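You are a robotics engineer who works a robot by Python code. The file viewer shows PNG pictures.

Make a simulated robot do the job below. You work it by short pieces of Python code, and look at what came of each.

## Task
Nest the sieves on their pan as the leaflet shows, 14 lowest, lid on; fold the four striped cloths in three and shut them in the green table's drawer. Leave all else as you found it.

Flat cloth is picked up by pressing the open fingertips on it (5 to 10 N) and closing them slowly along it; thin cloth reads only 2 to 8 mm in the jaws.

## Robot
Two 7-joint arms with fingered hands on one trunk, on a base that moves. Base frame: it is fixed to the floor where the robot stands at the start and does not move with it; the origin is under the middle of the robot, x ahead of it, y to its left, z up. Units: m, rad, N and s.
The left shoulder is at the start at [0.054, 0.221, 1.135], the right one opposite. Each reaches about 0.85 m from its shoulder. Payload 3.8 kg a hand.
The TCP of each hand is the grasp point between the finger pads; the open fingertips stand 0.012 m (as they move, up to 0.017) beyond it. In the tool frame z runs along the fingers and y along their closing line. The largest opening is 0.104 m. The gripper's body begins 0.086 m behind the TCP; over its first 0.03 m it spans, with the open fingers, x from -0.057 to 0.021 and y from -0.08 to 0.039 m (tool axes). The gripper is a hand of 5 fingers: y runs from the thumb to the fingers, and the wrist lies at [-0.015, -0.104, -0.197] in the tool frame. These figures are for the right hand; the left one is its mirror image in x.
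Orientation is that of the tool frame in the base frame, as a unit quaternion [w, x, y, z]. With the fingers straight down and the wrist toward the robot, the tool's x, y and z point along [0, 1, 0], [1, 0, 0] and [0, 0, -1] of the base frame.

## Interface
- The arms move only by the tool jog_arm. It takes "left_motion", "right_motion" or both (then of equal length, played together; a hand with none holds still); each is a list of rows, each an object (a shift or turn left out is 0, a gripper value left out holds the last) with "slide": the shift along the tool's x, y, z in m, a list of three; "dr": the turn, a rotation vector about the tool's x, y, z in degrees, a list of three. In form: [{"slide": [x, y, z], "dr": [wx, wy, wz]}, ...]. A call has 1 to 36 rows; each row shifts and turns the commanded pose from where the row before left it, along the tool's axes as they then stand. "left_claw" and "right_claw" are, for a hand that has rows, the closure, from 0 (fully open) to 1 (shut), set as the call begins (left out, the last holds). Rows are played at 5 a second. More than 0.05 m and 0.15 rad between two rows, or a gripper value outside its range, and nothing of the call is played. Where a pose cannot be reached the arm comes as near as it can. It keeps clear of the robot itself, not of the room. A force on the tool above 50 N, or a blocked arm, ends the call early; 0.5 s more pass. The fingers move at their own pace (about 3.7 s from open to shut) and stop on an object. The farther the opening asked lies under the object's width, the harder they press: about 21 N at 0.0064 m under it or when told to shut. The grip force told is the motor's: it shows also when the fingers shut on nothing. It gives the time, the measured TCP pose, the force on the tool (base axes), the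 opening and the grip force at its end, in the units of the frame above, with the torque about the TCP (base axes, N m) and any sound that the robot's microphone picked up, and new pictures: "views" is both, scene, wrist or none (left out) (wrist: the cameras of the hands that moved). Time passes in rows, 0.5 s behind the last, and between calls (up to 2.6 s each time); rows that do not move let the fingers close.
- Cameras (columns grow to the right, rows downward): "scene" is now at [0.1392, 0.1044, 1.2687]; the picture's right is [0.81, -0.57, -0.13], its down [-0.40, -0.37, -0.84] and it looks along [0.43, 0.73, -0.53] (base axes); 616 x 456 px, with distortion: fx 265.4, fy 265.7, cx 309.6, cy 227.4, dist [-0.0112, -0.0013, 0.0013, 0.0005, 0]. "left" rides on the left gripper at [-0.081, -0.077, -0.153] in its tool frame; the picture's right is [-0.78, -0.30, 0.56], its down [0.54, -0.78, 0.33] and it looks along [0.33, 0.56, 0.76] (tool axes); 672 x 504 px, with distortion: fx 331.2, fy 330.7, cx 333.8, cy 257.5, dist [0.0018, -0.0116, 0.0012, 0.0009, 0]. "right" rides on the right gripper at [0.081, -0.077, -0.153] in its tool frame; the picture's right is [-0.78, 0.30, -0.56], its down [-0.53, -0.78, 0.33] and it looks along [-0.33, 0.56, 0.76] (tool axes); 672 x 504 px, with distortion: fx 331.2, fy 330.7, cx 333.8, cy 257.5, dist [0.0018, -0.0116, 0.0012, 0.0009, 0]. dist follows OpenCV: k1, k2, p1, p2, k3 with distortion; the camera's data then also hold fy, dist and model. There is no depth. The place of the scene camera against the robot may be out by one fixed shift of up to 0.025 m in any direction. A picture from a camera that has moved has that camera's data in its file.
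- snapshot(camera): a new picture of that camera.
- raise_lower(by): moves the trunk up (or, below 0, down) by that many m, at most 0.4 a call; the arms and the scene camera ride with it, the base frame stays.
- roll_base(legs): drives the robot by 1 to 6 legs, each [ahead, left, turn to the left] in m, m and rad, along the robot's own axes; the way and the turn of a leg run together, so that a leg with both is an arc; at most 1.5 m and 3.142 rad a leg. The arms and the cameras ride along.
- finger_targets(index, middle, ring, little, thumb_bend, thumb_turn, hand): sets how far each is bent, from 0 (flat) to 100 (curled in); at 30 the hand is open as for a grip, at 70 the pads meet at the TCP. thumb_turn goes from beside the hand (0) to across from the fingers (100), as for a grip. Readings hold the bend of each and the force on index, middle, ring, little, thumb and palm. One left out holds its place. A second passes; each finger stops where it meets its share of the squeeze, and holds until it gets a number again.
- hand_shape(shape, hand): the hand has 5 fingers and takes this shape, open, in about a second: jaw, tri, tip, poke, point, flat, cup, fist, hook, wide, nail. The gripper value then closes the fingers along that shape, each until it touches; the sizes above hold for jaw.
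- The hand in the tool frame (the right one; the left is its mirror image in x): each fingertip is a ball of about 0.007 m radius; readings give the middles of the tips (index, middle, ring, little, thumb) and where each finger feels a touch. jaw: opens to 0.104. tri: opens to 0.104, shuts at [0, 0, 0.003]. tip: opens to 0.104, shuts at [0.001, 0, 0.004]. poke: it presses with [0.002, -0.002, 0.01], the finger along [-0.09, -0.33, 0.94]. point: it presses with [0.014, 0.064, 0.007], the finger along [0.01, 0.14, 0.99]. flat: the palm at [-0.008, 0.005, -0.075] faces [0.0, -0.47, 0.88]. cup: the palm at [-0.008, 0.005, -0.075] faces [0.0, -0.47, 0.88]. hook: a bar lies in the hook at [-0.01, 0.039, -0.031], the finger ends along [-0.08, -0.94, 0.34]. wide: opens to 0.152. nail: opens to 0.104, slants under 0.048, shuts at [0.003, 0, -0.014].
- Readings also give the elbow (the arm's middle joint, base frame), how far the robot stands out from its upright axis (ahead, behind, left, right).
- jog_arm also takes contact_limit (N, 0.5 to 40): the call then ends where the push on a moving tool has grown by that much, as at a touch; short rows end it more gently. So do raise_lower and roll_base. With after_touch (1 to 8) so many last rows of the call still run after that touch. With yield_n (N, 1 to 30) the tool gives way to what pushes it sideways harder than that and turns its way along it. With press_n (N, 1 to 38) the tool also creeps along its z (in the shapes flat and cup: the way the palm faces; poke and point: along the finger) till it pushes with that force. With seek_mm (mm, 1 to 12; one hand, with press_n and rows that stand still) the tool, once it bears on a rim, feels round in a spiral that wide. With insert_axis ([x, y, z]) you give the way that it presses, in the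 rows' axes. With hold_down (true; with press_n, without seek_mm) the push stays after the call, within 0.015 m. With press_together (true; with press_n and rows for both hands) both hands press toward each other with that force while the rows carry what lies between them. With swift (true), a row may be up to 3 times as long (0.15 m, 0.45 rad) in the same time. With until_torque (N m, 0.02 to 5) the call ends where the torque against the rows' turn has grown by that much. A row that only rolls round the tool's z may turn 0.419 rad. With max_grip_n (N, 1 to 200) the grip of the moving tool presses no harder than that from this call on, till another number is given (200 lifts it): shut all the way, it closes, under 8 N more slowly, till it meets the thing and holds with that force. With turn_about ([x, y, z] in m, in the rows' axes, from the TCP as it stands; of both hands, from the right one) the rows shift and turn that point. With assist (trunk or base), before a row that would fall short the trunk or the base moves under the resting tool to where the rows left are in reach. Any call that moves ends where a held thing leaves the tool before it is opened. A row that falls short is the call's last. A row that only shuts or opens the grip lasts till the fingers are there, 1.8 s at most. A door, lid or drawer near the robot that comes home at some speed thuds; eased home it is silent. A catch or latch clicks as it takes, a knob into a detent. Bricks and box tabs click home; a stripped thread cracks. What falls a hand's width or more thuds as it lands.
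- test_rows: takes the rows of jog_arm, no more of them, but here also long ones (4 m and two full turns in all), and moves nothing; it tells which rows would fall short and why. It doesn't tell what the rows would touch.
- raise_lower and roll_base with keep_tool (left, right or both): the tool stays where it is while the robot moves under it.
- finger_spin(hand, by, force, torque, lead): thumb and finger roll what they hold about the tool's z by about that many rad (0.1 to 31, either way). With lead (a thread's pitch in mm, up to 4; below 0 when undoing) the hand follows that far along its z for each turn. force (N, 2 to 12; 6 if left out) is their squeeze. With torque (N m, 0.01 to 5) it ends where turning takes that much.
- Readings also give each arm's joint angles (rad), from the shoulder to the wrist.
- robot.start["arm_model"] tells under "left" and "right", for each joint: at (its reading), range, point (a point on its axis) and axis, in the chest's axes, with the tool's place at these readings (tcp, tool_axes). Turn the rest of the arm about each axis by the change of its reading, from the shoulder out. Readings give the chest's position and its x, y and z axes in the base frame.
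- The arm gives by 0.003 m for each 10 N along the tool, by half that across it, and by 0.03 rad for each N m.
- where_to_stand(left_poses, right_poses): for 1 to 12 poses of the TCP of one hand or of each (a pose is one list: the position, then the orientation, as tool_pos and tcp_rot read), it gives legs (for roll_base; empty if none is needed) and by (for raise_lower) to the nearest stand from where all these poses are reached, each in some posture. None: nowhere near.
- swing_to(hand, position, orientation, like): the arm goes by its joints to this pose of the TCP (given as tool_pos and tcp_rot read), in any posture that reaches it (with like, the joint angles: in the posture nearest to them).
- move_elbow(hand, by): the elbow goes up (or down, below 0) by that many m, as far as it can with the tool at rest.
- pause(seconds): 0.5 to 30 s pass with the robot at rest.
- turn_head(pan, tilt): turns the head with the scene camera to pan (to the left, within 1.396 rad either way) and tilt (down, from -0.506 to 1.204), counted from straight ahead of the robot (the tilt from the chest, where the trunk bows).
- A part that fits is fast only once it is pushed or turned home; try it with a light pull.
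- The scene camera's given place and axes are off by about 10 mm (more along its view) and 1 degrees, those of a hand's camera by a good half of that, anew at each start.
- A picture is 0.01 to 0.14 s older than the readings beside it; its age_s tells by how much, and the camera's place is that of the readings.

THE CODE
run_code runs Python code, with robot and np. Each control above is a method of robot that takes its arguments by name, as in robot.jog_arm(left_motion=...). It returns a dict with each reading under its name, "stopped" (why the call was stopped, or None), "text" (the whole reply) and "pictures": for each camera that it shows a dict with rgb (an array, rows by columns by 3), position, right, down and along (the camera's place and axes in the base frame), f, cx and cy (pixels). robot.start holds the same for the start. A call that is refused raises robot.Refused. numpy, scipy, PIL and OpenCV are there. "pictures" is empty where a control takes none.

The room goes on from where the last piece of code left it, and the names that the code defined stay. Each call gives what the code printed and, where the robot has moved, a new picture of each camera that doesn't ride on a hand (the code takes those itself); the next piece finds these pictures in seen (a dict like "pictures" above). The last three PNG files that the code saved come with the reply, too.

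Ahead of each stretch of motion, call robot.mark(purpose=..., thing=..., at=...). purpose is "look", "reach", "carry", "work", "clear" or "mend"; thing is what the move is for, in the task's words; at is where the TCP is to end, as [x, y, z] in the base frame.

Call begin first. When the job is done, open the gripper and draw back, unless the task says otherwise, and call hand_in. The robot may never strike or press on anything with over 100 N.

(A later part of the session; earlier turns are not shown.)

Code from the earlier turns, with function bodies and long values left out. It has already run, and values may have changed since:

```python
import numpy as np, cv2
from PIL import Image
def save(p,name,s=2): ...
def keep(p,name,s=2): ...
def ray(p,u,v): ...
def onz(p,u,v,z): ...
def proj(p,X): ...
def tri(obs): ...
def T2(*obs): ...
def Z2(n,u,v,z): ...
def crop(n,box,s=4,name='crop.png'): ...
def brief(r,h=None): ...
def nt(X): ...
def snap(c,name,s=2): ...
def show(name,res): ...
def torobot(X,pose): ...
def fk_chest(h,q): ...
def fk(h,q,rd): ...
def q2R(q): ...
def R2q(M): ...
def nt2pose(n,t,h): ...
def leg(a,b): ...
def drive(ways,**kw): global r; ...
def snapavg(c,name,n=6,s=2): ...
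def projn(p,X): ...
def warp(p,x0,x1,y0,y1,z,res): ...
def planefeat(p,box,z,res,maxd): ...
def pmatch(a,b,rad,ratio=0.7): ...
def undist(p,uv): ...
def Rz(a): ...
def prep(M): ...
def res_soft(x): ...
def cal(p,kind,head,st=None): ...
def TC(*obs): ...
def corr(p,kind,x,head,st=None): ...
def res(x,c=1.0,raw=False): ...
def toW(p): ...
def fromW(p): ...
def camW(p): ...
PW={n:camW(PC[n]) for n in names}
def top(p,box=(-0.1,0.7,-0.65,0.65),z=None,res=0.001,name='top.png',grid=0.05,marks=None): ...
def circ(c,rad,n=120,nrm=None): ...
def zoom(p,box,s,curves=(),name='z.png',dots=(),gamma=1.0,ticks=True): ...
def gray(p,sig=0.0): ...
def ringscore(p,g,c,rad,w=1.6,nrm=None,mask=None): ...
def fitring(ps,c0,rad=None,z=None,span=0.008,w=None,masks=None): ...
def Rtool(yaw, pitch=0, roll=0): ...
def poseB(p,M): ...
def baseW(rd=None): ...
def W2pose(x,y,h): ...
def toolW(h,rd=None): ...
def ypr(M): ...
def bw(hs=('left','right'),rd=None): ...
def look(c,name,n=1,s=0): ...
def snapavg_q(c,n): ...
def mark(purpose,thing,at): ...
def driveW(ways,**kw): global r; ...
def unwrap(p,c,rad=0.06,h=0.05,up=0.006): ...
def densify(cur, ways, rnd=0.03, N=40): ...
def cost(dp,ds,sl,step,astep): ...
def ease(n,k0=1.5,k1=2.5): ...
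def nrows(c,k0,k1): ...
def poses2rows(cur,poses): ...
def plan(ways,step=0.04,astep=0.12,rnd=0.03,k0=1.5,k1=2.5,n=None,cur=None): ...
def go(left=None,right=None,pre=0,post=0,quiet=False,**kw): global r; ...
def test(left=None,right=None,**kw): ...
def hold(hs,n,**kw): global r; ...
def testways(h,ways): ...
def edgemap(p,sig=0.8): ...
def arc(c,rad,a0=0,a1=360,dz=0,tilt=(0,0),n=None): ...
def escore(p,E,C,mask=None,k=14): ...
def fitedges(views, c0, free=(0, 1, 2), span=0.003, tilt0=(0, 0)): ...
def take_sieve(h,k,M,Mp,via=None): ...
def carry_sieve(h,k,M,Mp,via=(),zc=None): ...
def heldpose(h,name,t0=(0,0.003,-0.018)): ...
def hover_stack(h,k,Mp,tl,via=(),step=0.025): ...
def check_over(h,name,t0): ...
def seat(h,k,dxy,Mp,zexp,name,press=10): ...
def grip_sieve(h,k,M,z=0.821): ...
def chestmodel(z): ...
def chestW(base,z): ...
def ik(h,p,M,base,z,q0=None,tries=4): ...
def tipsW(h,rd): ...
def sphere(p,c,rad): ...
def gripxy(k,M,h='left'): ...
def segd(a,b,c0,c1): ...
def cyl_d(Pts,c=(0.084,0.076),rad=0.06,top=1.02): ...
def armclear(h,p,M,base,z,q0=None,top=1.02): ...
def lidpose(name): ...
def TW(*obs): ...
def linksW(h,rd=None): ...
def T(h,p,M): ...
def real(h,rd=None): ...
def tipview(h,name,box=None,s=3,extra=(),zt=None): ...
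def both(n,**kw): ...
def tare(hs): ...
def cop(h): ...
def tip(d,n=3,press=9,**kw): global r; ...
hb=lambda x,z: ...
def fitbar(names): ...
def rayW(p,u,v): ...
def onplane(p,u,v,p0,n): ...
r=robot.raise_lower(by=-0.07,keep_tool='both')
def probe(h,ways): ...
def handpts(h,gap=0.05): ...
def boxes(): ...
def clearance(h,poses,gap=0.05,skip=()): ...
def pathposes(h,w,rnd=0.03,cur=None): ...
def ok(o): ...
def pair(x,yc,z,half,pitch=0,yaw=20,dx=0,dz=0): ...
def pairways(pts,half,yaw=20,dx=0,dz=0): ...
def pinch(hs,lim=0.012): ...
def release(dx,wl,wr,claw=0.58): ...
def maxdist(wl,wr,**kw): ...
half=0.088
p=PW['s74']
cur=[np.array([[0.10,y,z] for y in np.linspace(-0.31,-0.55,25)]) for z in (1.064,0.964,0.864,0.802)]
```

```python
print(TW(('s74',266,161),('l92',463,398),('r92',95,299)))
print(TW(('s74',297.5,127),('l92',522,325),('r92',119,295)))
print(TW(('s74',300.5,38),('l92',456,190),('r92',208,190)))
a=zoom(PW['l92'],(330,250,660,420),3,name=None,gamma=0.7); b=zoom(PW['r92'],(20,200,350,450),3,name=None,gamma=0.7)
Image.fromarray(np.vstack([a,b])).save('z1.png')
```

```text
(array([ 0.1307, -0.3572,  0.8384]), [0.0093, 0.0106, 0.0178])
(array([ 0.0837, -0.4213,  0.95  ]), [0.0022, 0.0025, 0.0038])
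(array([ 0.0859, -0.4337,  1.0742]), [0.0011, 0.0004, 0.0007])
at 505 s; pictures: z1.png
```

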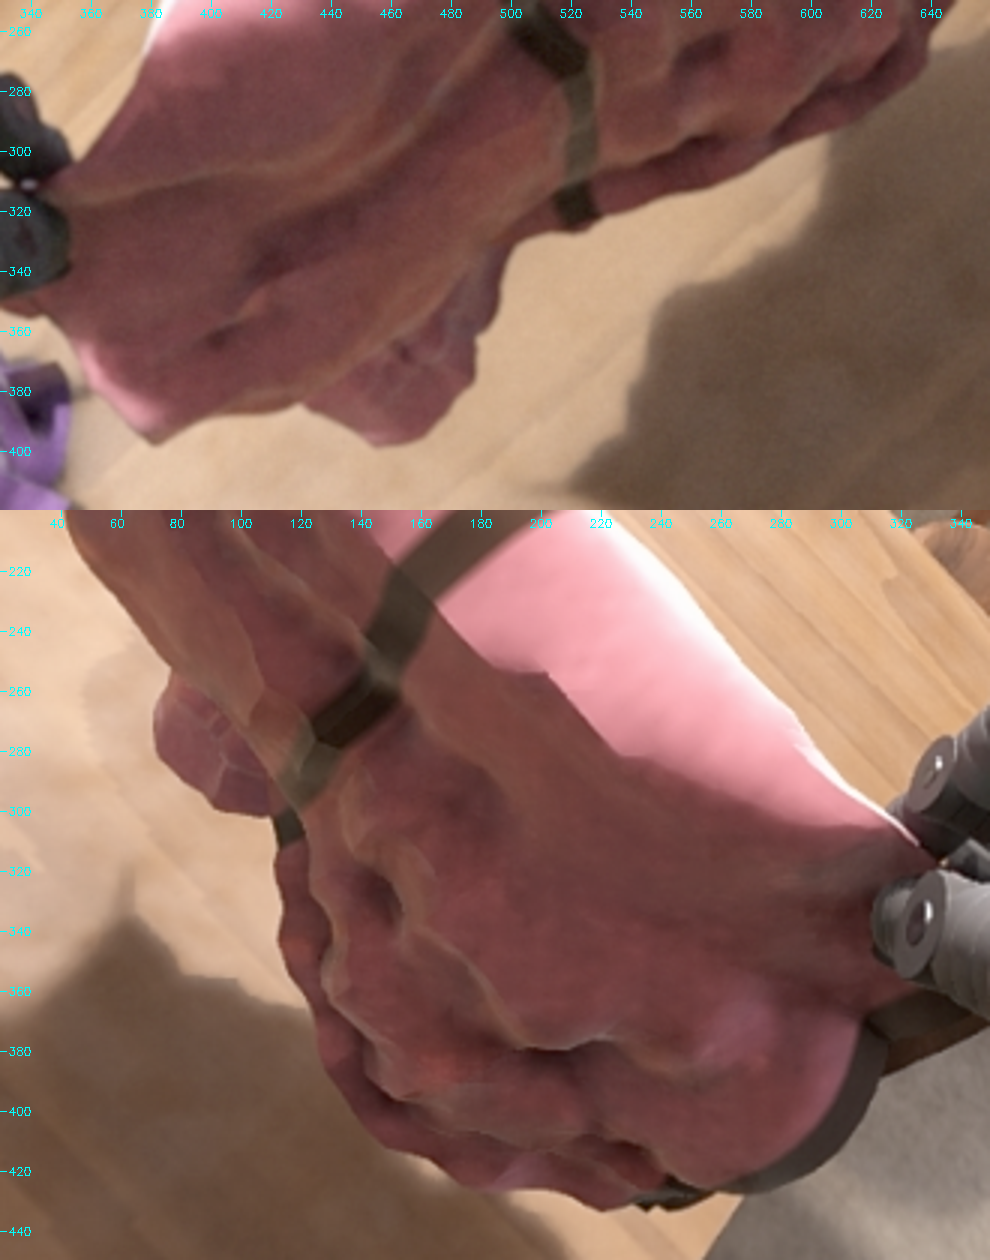

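```python
mark('carry','pink striped cloth',[-0.055,-0.29,0.96])
driveW([(-0.62,-0.30,0)])
print(baseW(), real('left'), real('right'), r['chest position'], r['stopped'])
yc=-0.29
w=pairways([(-0.045,yc,1.05,16),(-0.058,yc,0.965,12)],half)
o=test(**w)
for h in w: print(h,clearance(h,pathposes(h,w[h],0.03),gap=0.0))
if ok(o):
    go(**w,step=0.025,post=2)
    look('scene','s75',3,2); look('left','l93',2); look('right','r93',2)
    Image.fromarray(np.hstack([PW['l93']['rgb'],PW['r93']['rgb']])).save('z1.png')
```

```text
[-0.6238 -0.2992 -0.0038] [-0.0017 -0.1775  1.0639] [-0.0008 -0.3539  1.0644] [1.4209, 1.1137, 1.0778] None
5 rows: every row is in reach
left fingertips at the last pose, as now bent (base frame): [[0.934, 0.893, 0.956], [0.932, 0.875, 0.956], [0.934, 0.858, 0.959], [0.933, 0.844, 0.971], [0.946, 0.885, 0.954]]
right fingertips at the last pose, as now bent (base frame): [[0.886, 1.049, 0.961], [0.874, 1.06, 0.96], [0.868, 1.078, 0.964], [0.861, 1.09, 0.976], [0.893, 1.061, 0.959]]
left {'top': (0.156, 60, 0), 'front': (0.214, 60, 3), 'lw': (0.213, 60, 1), 'rw': (0.344, 60, 0), 'stack': np.float64(0.169)}
right {'top': (0.16, 60, 0), 'front': (0.221, 60, 3), 'lw': (0.34, 60, 0), 'rw': (0.222, 60, 1), 'stack': np.float64(0.359)}
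t 508.9 stopped None base [-0.6238 -0.2993 -0.0038] chest [-0.5845 -0.2972  1.078 ] pitch 0.237
  left [-0.0575 -0.2061  0.9587] ypr [-19.9  11.8   0.2] F [ 0.2 -0.4  0.3] T [0.06 0.07 0.02] gap 0.0 grip 21.3 [0.1, 0.0, 0.0, 0.0, 0.0, 0.0] q [0.995, 0.365, -0.421, 2.059, 0.536, -1.691, 0.354]
  right [-0.0525 -0.383   0.9642] ypr [20.  11.8 -0.1] F [-0.  -0.5  0.3] T [0.05 0.03 0.05] gap 0.0 grip 20.4 [0.0, 0.0, 0.0, 0.1, 0.0, 0.1] q [1.131, 0.536, -0.585, 2.037, 0.684, -1.587, 0.513]
  >> left_mean force: [-0.32, 0.19, 0.23]
  >> right_mean force: [0.02, 0.7, 0.08]
  >> left joints allow a turn about the tool's z of: [3.491, -0.698]
  >> right joints allow a turn about the tool's z of: [2.443, -3.491]
at 510 s; pictures: scene, s75.png, z1.png
```

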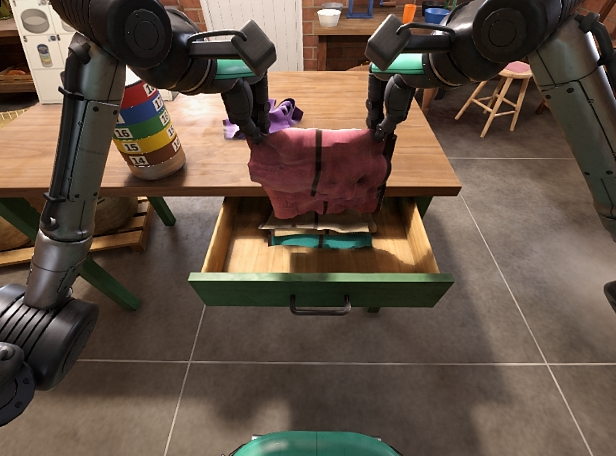

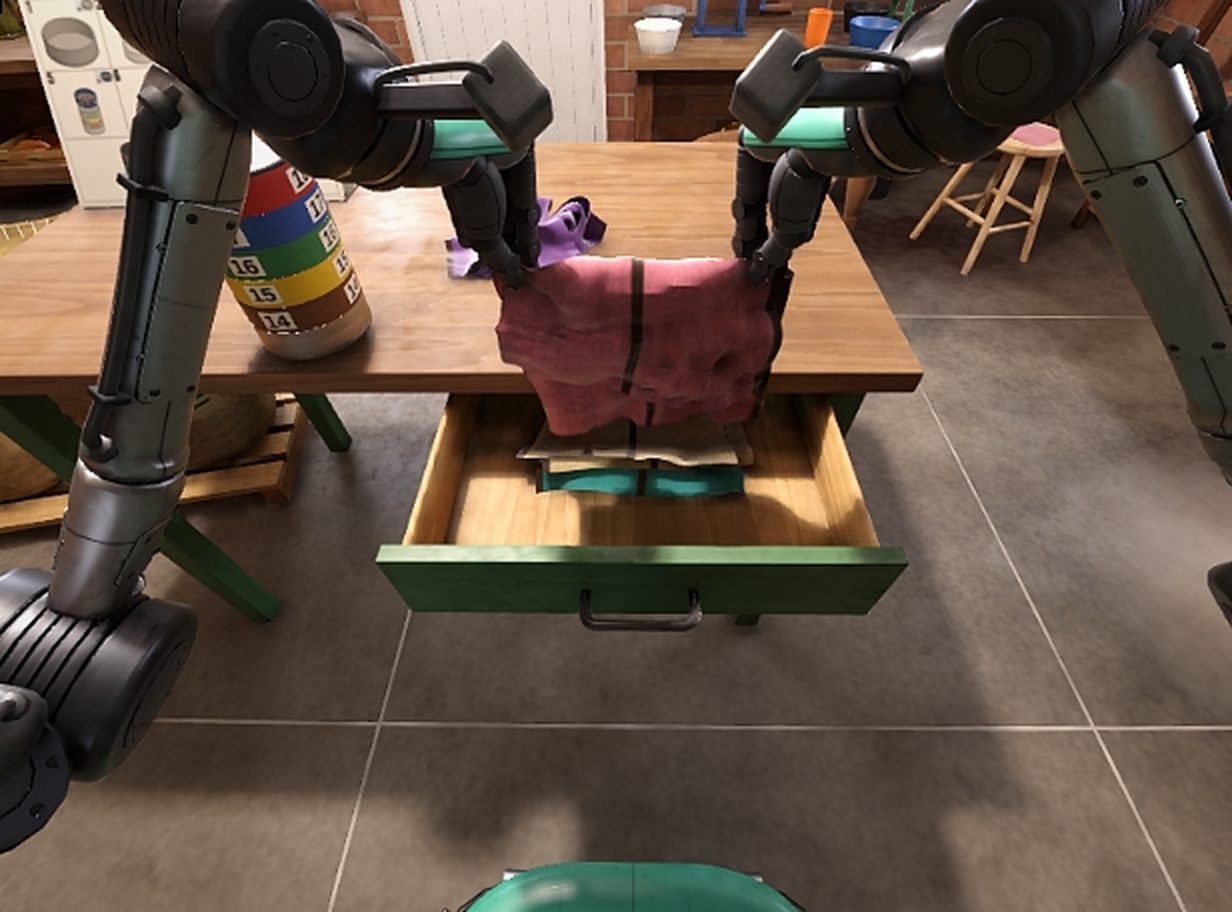

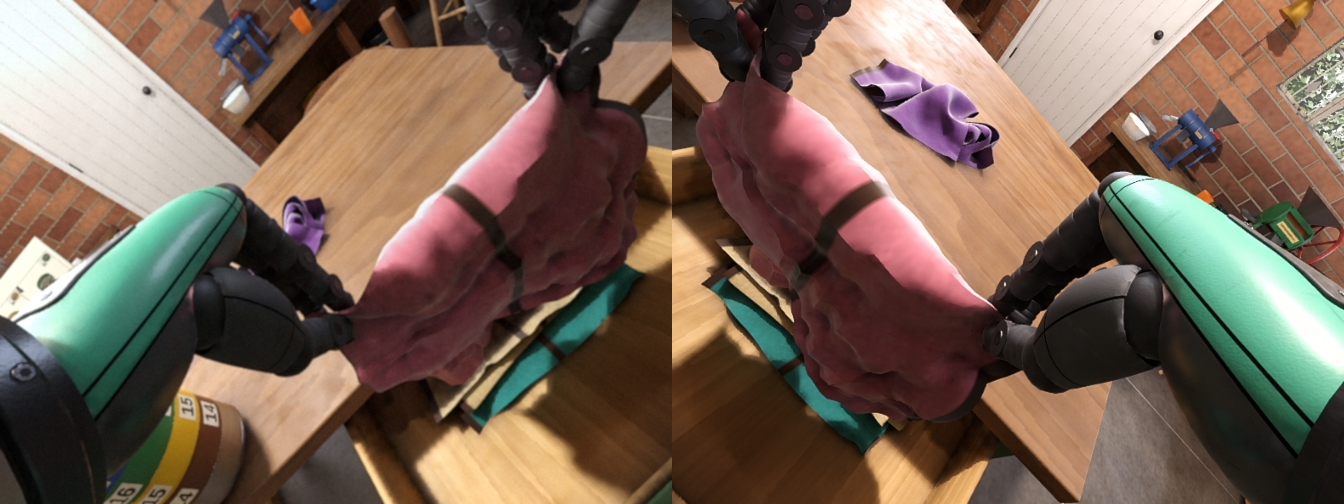

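```python
a=zoom(PW['s75'],(240,160,400,260),6,name=None,gamma=0.65)
b=zoom(PW['l93'],(400,240,640,440),4,name=None,gamma=0.65)
Image.fromarray(np.vstack([a,b])).save('z1.png')
zoom(PW['r93'],(20,200,280,450),4,name='z2.png',gamma=0.65);
print(r['left_tool_pos'],r['right_tool_pos'],real('left'),real('right'))
```

```text
[0.9362, 0.8862, 0.9587] [0.8843, 1.0554, 0.9642] [-0.0576 -0.2029  0.9646] [-0.0573 -0.3789  0.9646]
at 510 s; pictures: z1.png, z2.png
```

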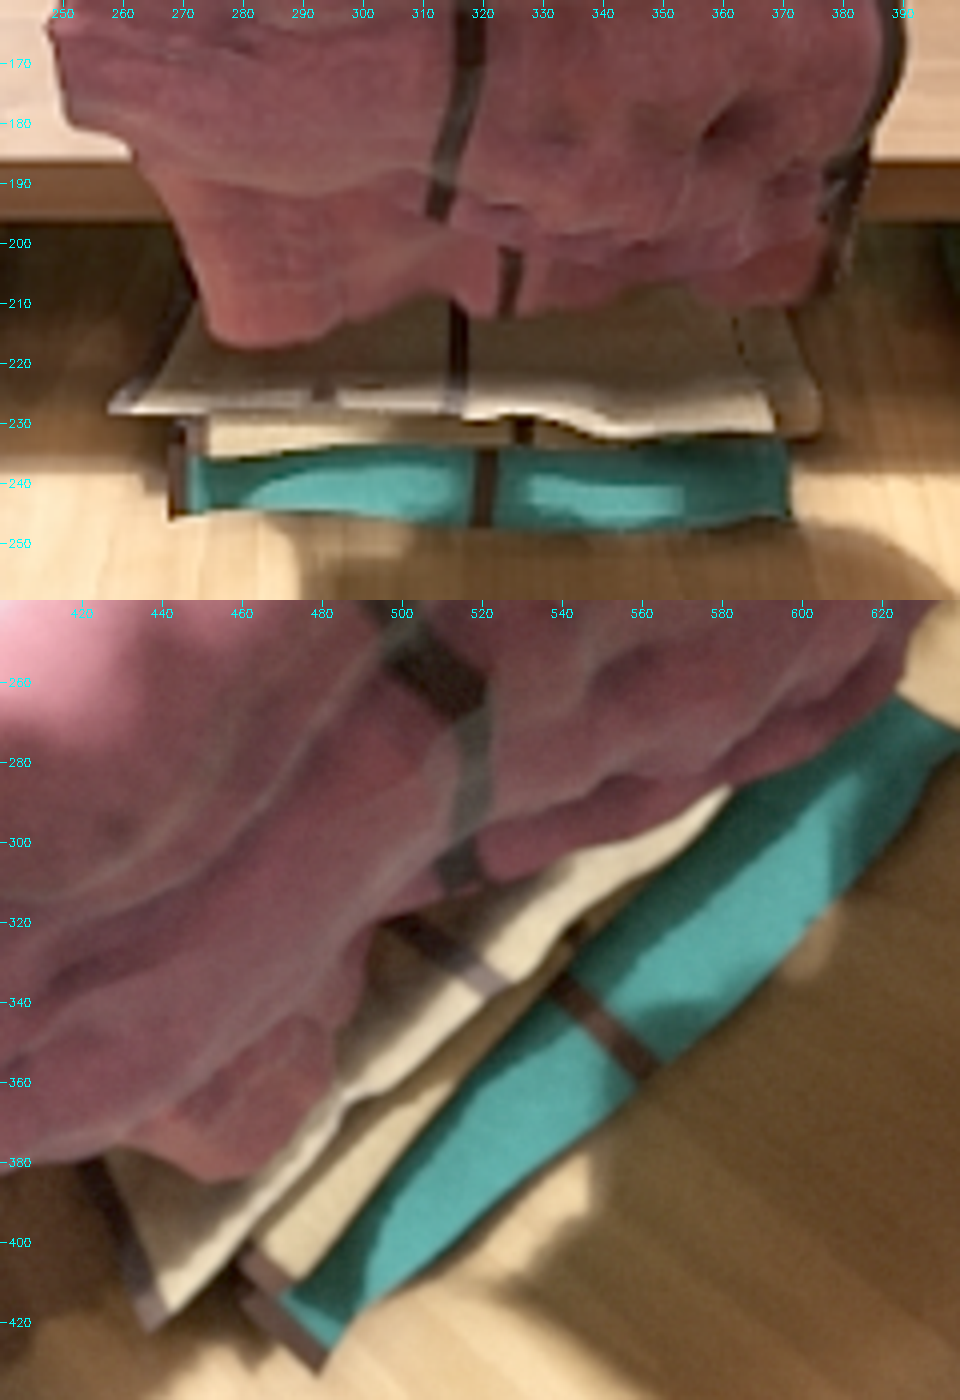

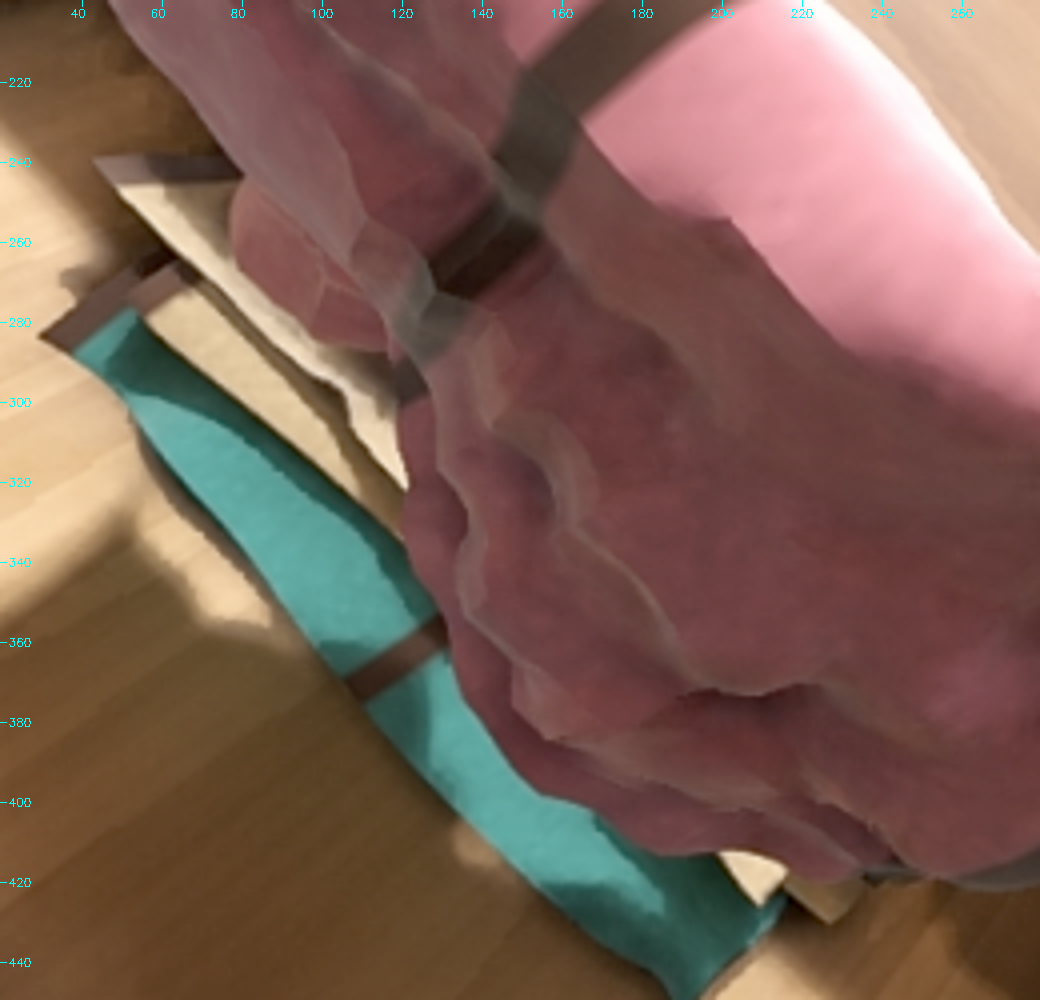

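```python
d=np.array([-0.0575,-0.2909,0.9646])-np.array([0.1016,-0.4312,1.0638])
q=dict(PW['s74']); q['position']=np.array(q['position'])+d; PW['s74s']=q
for a,b in [((313,156.5),(324,212)),((262,158),(275.5,214.5)),((367,154),(377,208.5)),((297.5,127),(312.5,196))]:
    print(TW(('s74s',*a),('s75',*b)))
print('lobe',TW(('s75',281,217.5),('l93',456,384),('r93',97,283)))
print('teal stripe',TW(('s75',320,247),('l93',562,357),('r93',108,372)))
print('cream stripe',TW(('s75',315.5,229),('l93',523,337)))
print('cream corner',TW(('s75',258,228),('l93',437,422),('r93',43,239)))
print('teal corner',TW(('s75',268,246),('l93',479,433),('r93',29,283)))
print('teal right',TW(('s75',371.5,246),('r93',191,450),('l93',643,274)))
for x in (-0.07,-0.055,-0.04,-0.025): print(x,[onplane(PW['s75'],u,v,[x,0,0],[1,0,0]) for u,v in [(281,217.5),(324,212),(374,210)]])
```

```text
(array([-0.0435, -0.3085,  0.7686]), [0.0006, 0.0006])
(array([-0.0559, -0.2084,  0.7746]), [0.002, 0.002])
(array([-0.0305, -0.4204,  0.7653]), [0.0023, 0.0023])
(array([-0.0873, -0.2837,  0.8567]), [0.0, 0.0])
lobe (array([-0.0325, -0.2131,  0.7274]), [0.0075, 0.0118, 0.0152])
teal stripe (array([-0.0714, -0.2998,  0.6796]), [0.0011, 0.0018, 0.0016])
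cream stripe (array([-0.0375, -0.2891,  0.7035]), [0.0013, 0.0013])
cream corner (array([-0.041 , -0.1567,  0.7119]), [0.0012, 0.0016, 0.001])
teal corner (array([-0.0663, -0.1782,  0.6766]), [0.001, 0.0017, 0.0013])
teal right (array([-0.0696, -0.4184,  0.6814]), [0.0013, 0.0005, 0.0008])
-0.07 [array([-0.07  , -0.2196,  0.7804]), array([-0.07  , -0.3063,  0.7969]), array([-0.07  , -0.4039,  0.8028])]
-0.055 [array([-0.055 , -0.2169,  0.7637]), array([-0.055 , -0.3072,  0.7808]), array([-0.055 , -0.4089,  0.787 ])]
-0.04 [array([-0.04  , -0.2141,  0.7469]), array([-0.04  , -0.3081,  0.7647]), array([-0.04  , -0.4138,  0.7712])]
-0.025 [array([-0.025 , -0.2114,  0.7301]), array([-0.025 , -0.309 ,  0.7486]), array([-0.025 , -0.4188,  0.7553])]
at 510 s; pictures: none, as the robot has not moved
```

```python
w=pairways([(-0.060,yc,0.915,12),(-0.098,yc,0.890,12),(-0.134,yc,0.858,11),(-0.170,yc,0.812,10)],half)
o=test(**w,step=0.017,rnd=0.015)
for h in w: print(h,clearance(h,pathposes(h,w[h],0.015),gap=0.0))
if ok(o):
    mark('work','pink striped cloth',[-0.17,yc,0.812])
    go(**w,step=0.017,rnd=0.015,post=1)
    look('scene','s76',3,2); look('left','l94',2); look('right','r94',2)
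    Image.fromarray(np.hstack([PW['l94']['rgb'],PW['r94']['rgb']])).save('z1.png')
```

```text
14 rows: every row is in reach
left fingertips at the last pose, as now bent (base frame): [[1.043, 0.923, 0.803], [1.04, 0.905, 0.803], [1.042, 0.888, 0.806], [1.041, 0.874, 0.818], [1.055, 0.915, 0.801]]
right fingertips at the last pose, as now bent (base frame): [[0.995, 1.078, 0.808], [0.983, 1.089, 0.807], [0.977, 1.106, 0.811], [0.97, 1.118, 0.823], [1.002, 1.09, 0.806]]
left {'top': (0.107, 25, 1), 'front': (0.029, 70, 3), 'lw': (0.09, 70, 2), 'rw': (0.282, 70, 4), 'stack': np.float64(0.195)}
right {'top': (0.11, 35, 1), 'front': (0.035, 70, 3), 'lw': (0.274, 70, 4), 'rw': (0.101, 70, 2), 'stack': np.float64(0.383)}
t 514.3 stopped None base [-0.6238 -0.2993 -0.0038] chest [-0.5845 -0.2972  1.0779] pitch 0.237
  left [-0.1704 -0.2056  0.8059] ypr [-20.2  10.2  -0.3] F [ 0.2 -0.1  0.2] T [0.03 0.06 0.01] gap 0.0 grip 21.5 [0.0, 0.0, 0.1, 0.1, 0.0, 0.0] q [0.372, 0.569, -0.471, 2.424, 0.304, -1.419, 0.461]
  right [-0.1651 -0.3817  0.8113] ypr [20.2 10.3 -0.1] F [ 0.2 -0.4  0.3] T [0.03 0.03 0.04] gap 0.0 grip 21.0 [0.1, 0.0, 0.0, 0.0, 0.0, 0.1] q [0.606, 0.778, -0.686, 2.41, 0.38, -1.361, 0.71]
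  >> left joints allow a turn about the tool's z of: [4.014, -1.396]
  >> right joints allow a turn about the tool's z of: [0.873, -4.014]
at 514 s; pictures: scene, s76.png, z1.png
```

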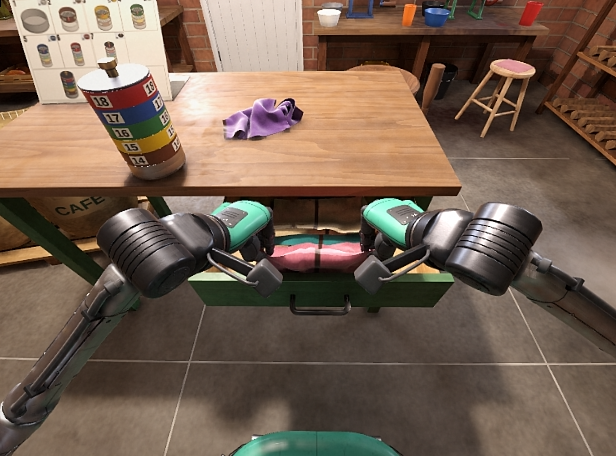

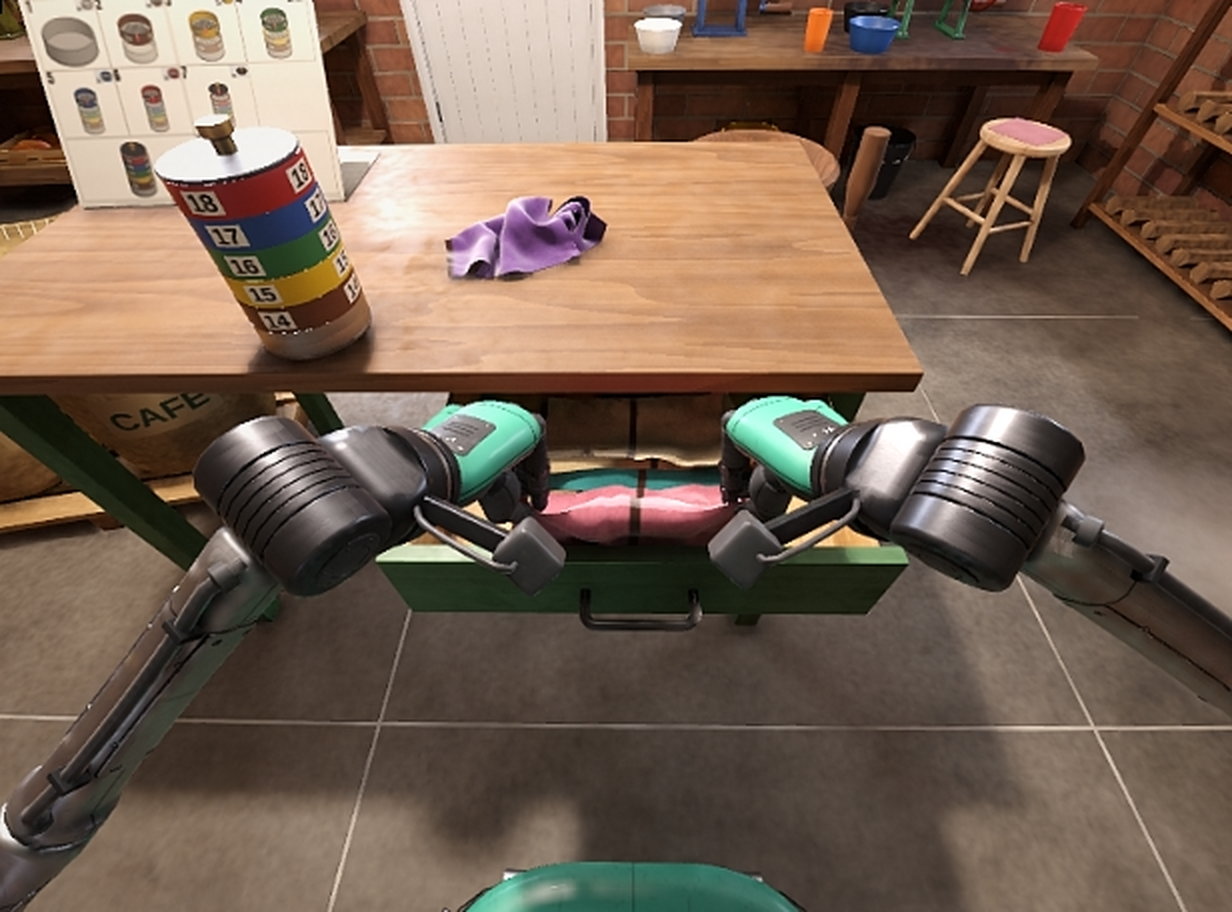

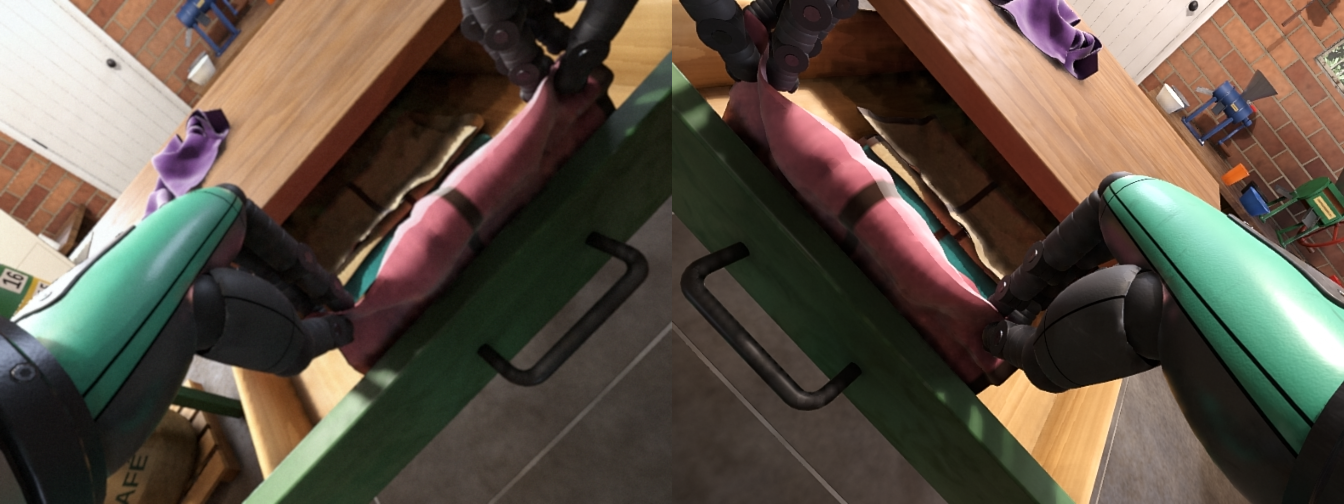

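```python
a=zoom(PW['s76'],(260,215,380,285),8,name=None,gamma=0.75)
b=zoom(PW['l94'],(330,110,570,320),4,name=None,gamma=0.65)
Image.fromarray(np.vstack([a,b])).save('z1.png')
zoom(PW['r94'],(130,90,370,330),4,name='z2.png',gamma=0.65);
for u,v in [(280,245),(300,243),(320,244),(340,243),(358,243)]: print(onz(PW['s76'],u,v,0.688))
```

```text
[-0.0719 -0.209   0.688 ]
[-0.0661 -0.2547  0.688 ]
[-0.0688 -0.3007  0.688 ]
[-0.0658 -0.3468  0.688 ]
[-0.0657 -0.3881  0.688 ]
at 514 s; pictures: z1.png, z2.png
```

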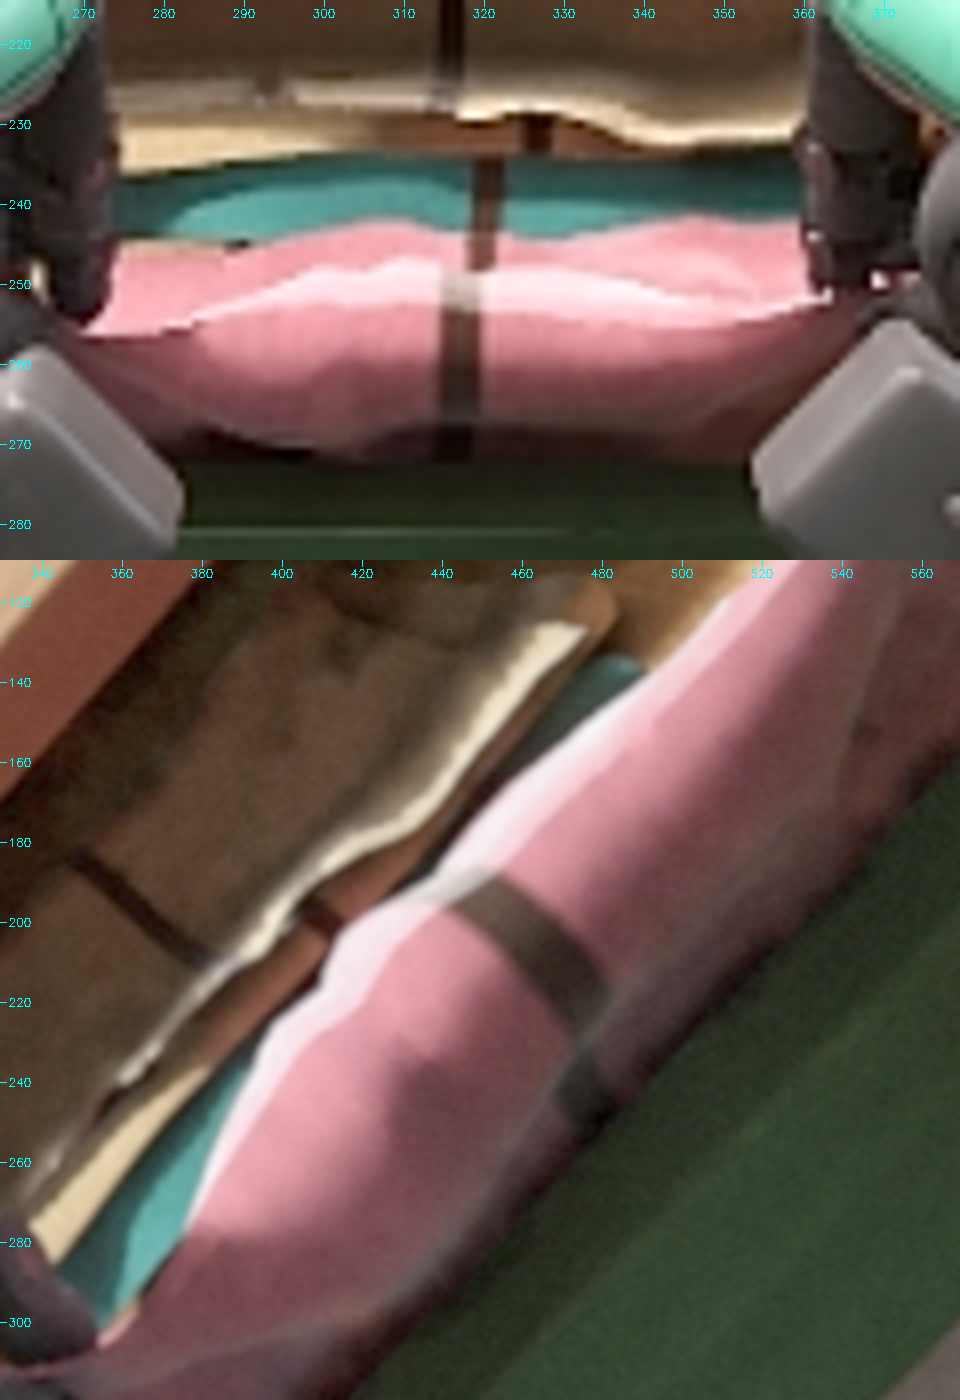

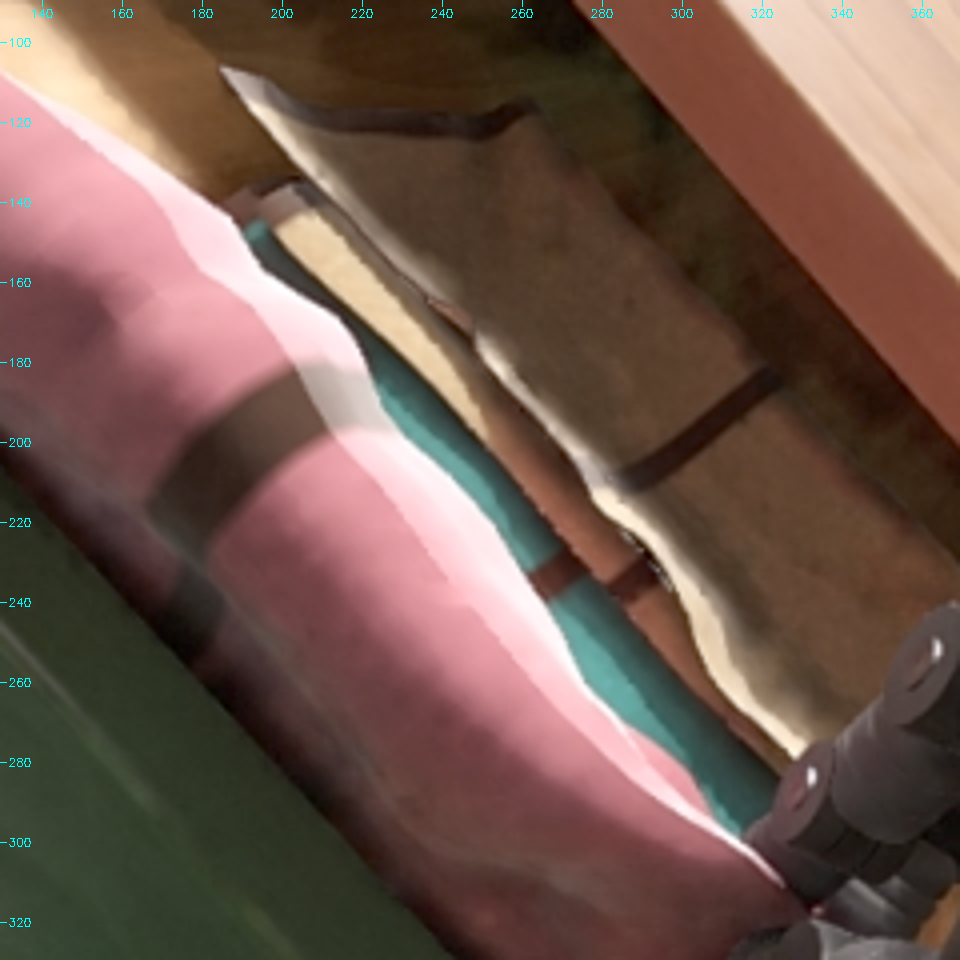

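```python
w=pairways([(-0.177,yc,0.800,10),(-0.137,yc,0.779,10),(-0.104,yc,0.753,11),(-0.071,yc,0.716,13)],half)
o=test(**w,step=0.015,rnd=0.008)
cl={h:clearance(h,pathposes(h,w[h],0.008),gap=0.0) for h in w}; print(cl)
if ok(o) and all(cl[h]['top'][0]>0.008 and cl[h]['front'][0]>0.008 for h in w):
    mark('work','pink striped cloth',[-0.071,yc,0.716])
    go(**w,step=0.015,rnd=0.008,post=1)
    look('scene','s77',3,2); look('left','l95',2); look('right','r95',2)
    Image.fromarray(np.hstack([PW['l95']['rgb'],PW['r95']['rgb']])).save('z1.png')
```

```text
12 rows: every row is in reach
left fingertips at the last pose, as now bent (base frame): [[0.946, 0.895, 0.707], [0.944, 0.877, 0.707], [0.946, 0.86, 0.71], [0.946, 0.846, 0.723], [0.959, 0.887, 0.705]]
right fingertips at the last pose, as now bent (base frame): [[0.9, 1.051, 0.712], [0.888, 1.063, 0.711], [0.882, 1.08, 0.715], [0.875, 1.093, 0.727], [0.907, 1.064, 0.71]]
{'left': {'top': (0.022, 70, 6), 'front': (0.012, 22, 3), 'lw': (0.056, 70, 11), 'rw': (0.249, 70, 13), 'stack': np.float64(0.2)}, 'right': {'top': (0.015, 70, 6), 'front': (0.019, 22, 3), 'lw': (0.241, 70, 13), 'rw': (0.067, 70, 11), 'stack': np.float64(0.386)}}
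t 517.0 stopped None base [-0.6238 -0.2993 -0.0038] chest [-0.5845 -0.2972  1.0779] pitch 0.237
  left [-0.0702 -0.2047  0.7103] ypr [-19.7  12.8   0.3] F [ 0.2 -0.1  0.5] T [0.04 0.07 0.01] gap 0.0 grip 20.9 [0.1, 0.0, 0.1, 0.0, 0.0, 0.0] q [0.449, 0.473, -0.538, 1.95, 0.248, -1.028, 0.358]
  right [-0.0667 -0.3818  0.7152] ypr [19.9 12.9  0.5] F [-0.3 -0.8  0.5] T [0.08 0.01 0.06] gap 0.0 grip 21.4 [0.0, 0.1, 0.0, 0.1, 0.0, 0.0] q [0.623, 0.639, -0.752, 1.944, 0.298, -0.981, 0.588]
  >> left joints allow a turn about the tool's z of: [3.665, -1.571]
  >> right joints allow a turn about the tool's z of: [2.094, -3.665]
at 517 s; pictures: scene, s77.png, z1.png
```

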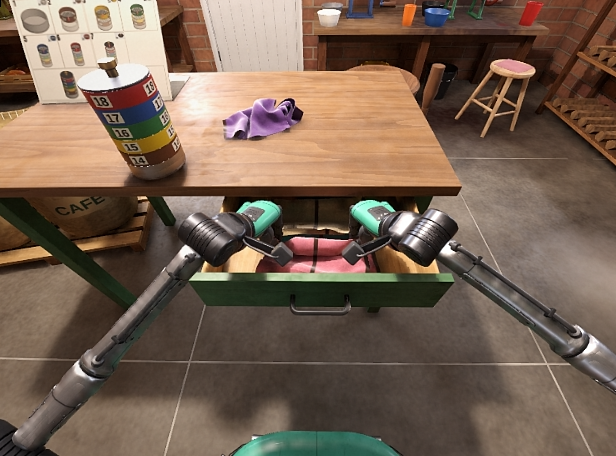

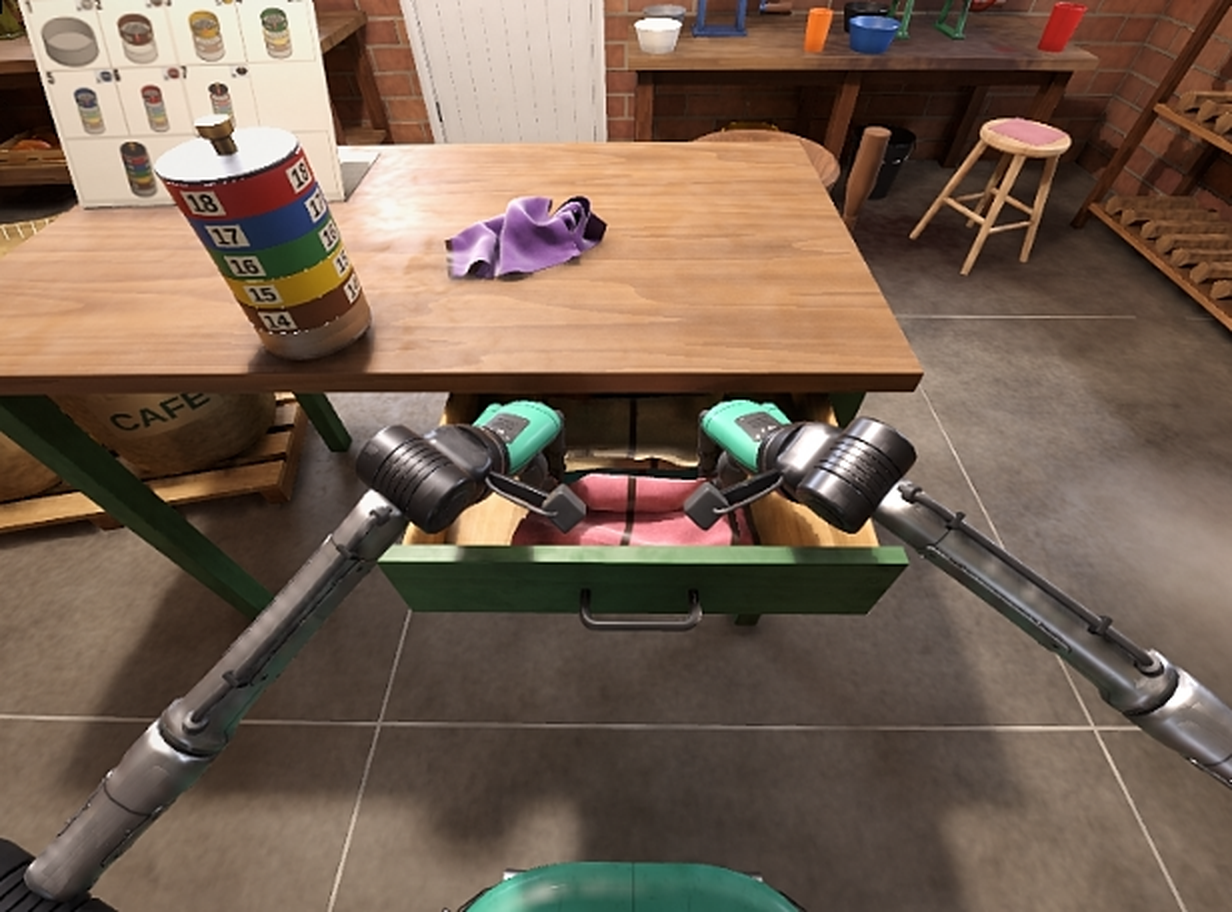

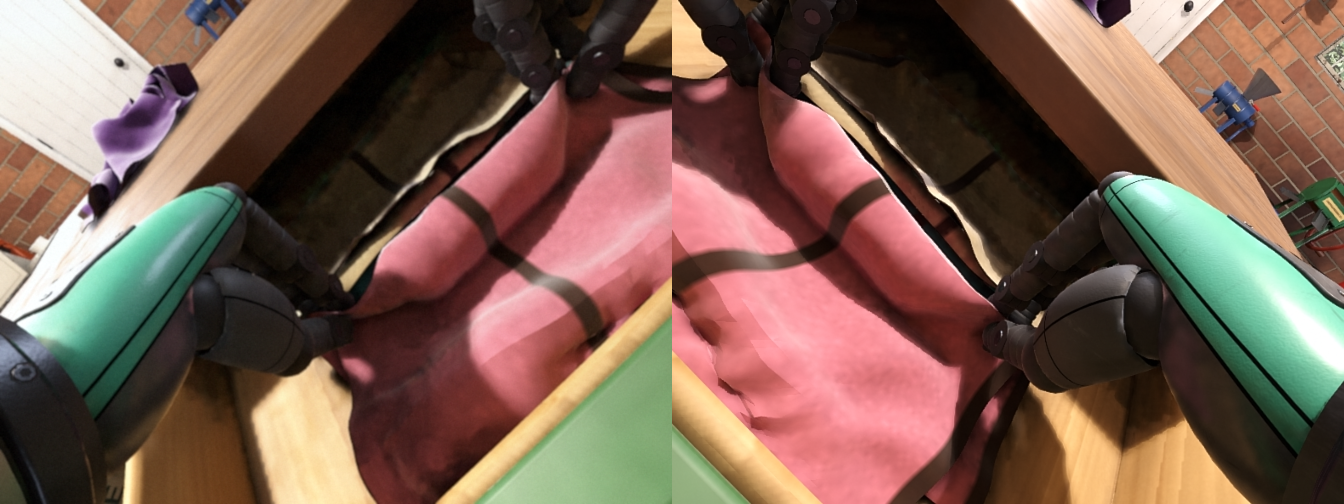

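```python
a=zoom(PW['l95'],(330,60,672,504),3,name='z1.png',gamma=0.75)
b=zoom(PW['r95'],(0,60,380,504),3,name='z2.png',gamma=0.75)
c=zoom(PW['s77'],(245,225,395,285),8,name='z3.png',gamma=0.75)
print(real('left'),real('right'))
```

```text
[-0.0704 -0.2014  0.7162] [-0.0715 -0.3777  0.7155]
at 517 s; pictures: z1.png, z2.png, z3.png
```

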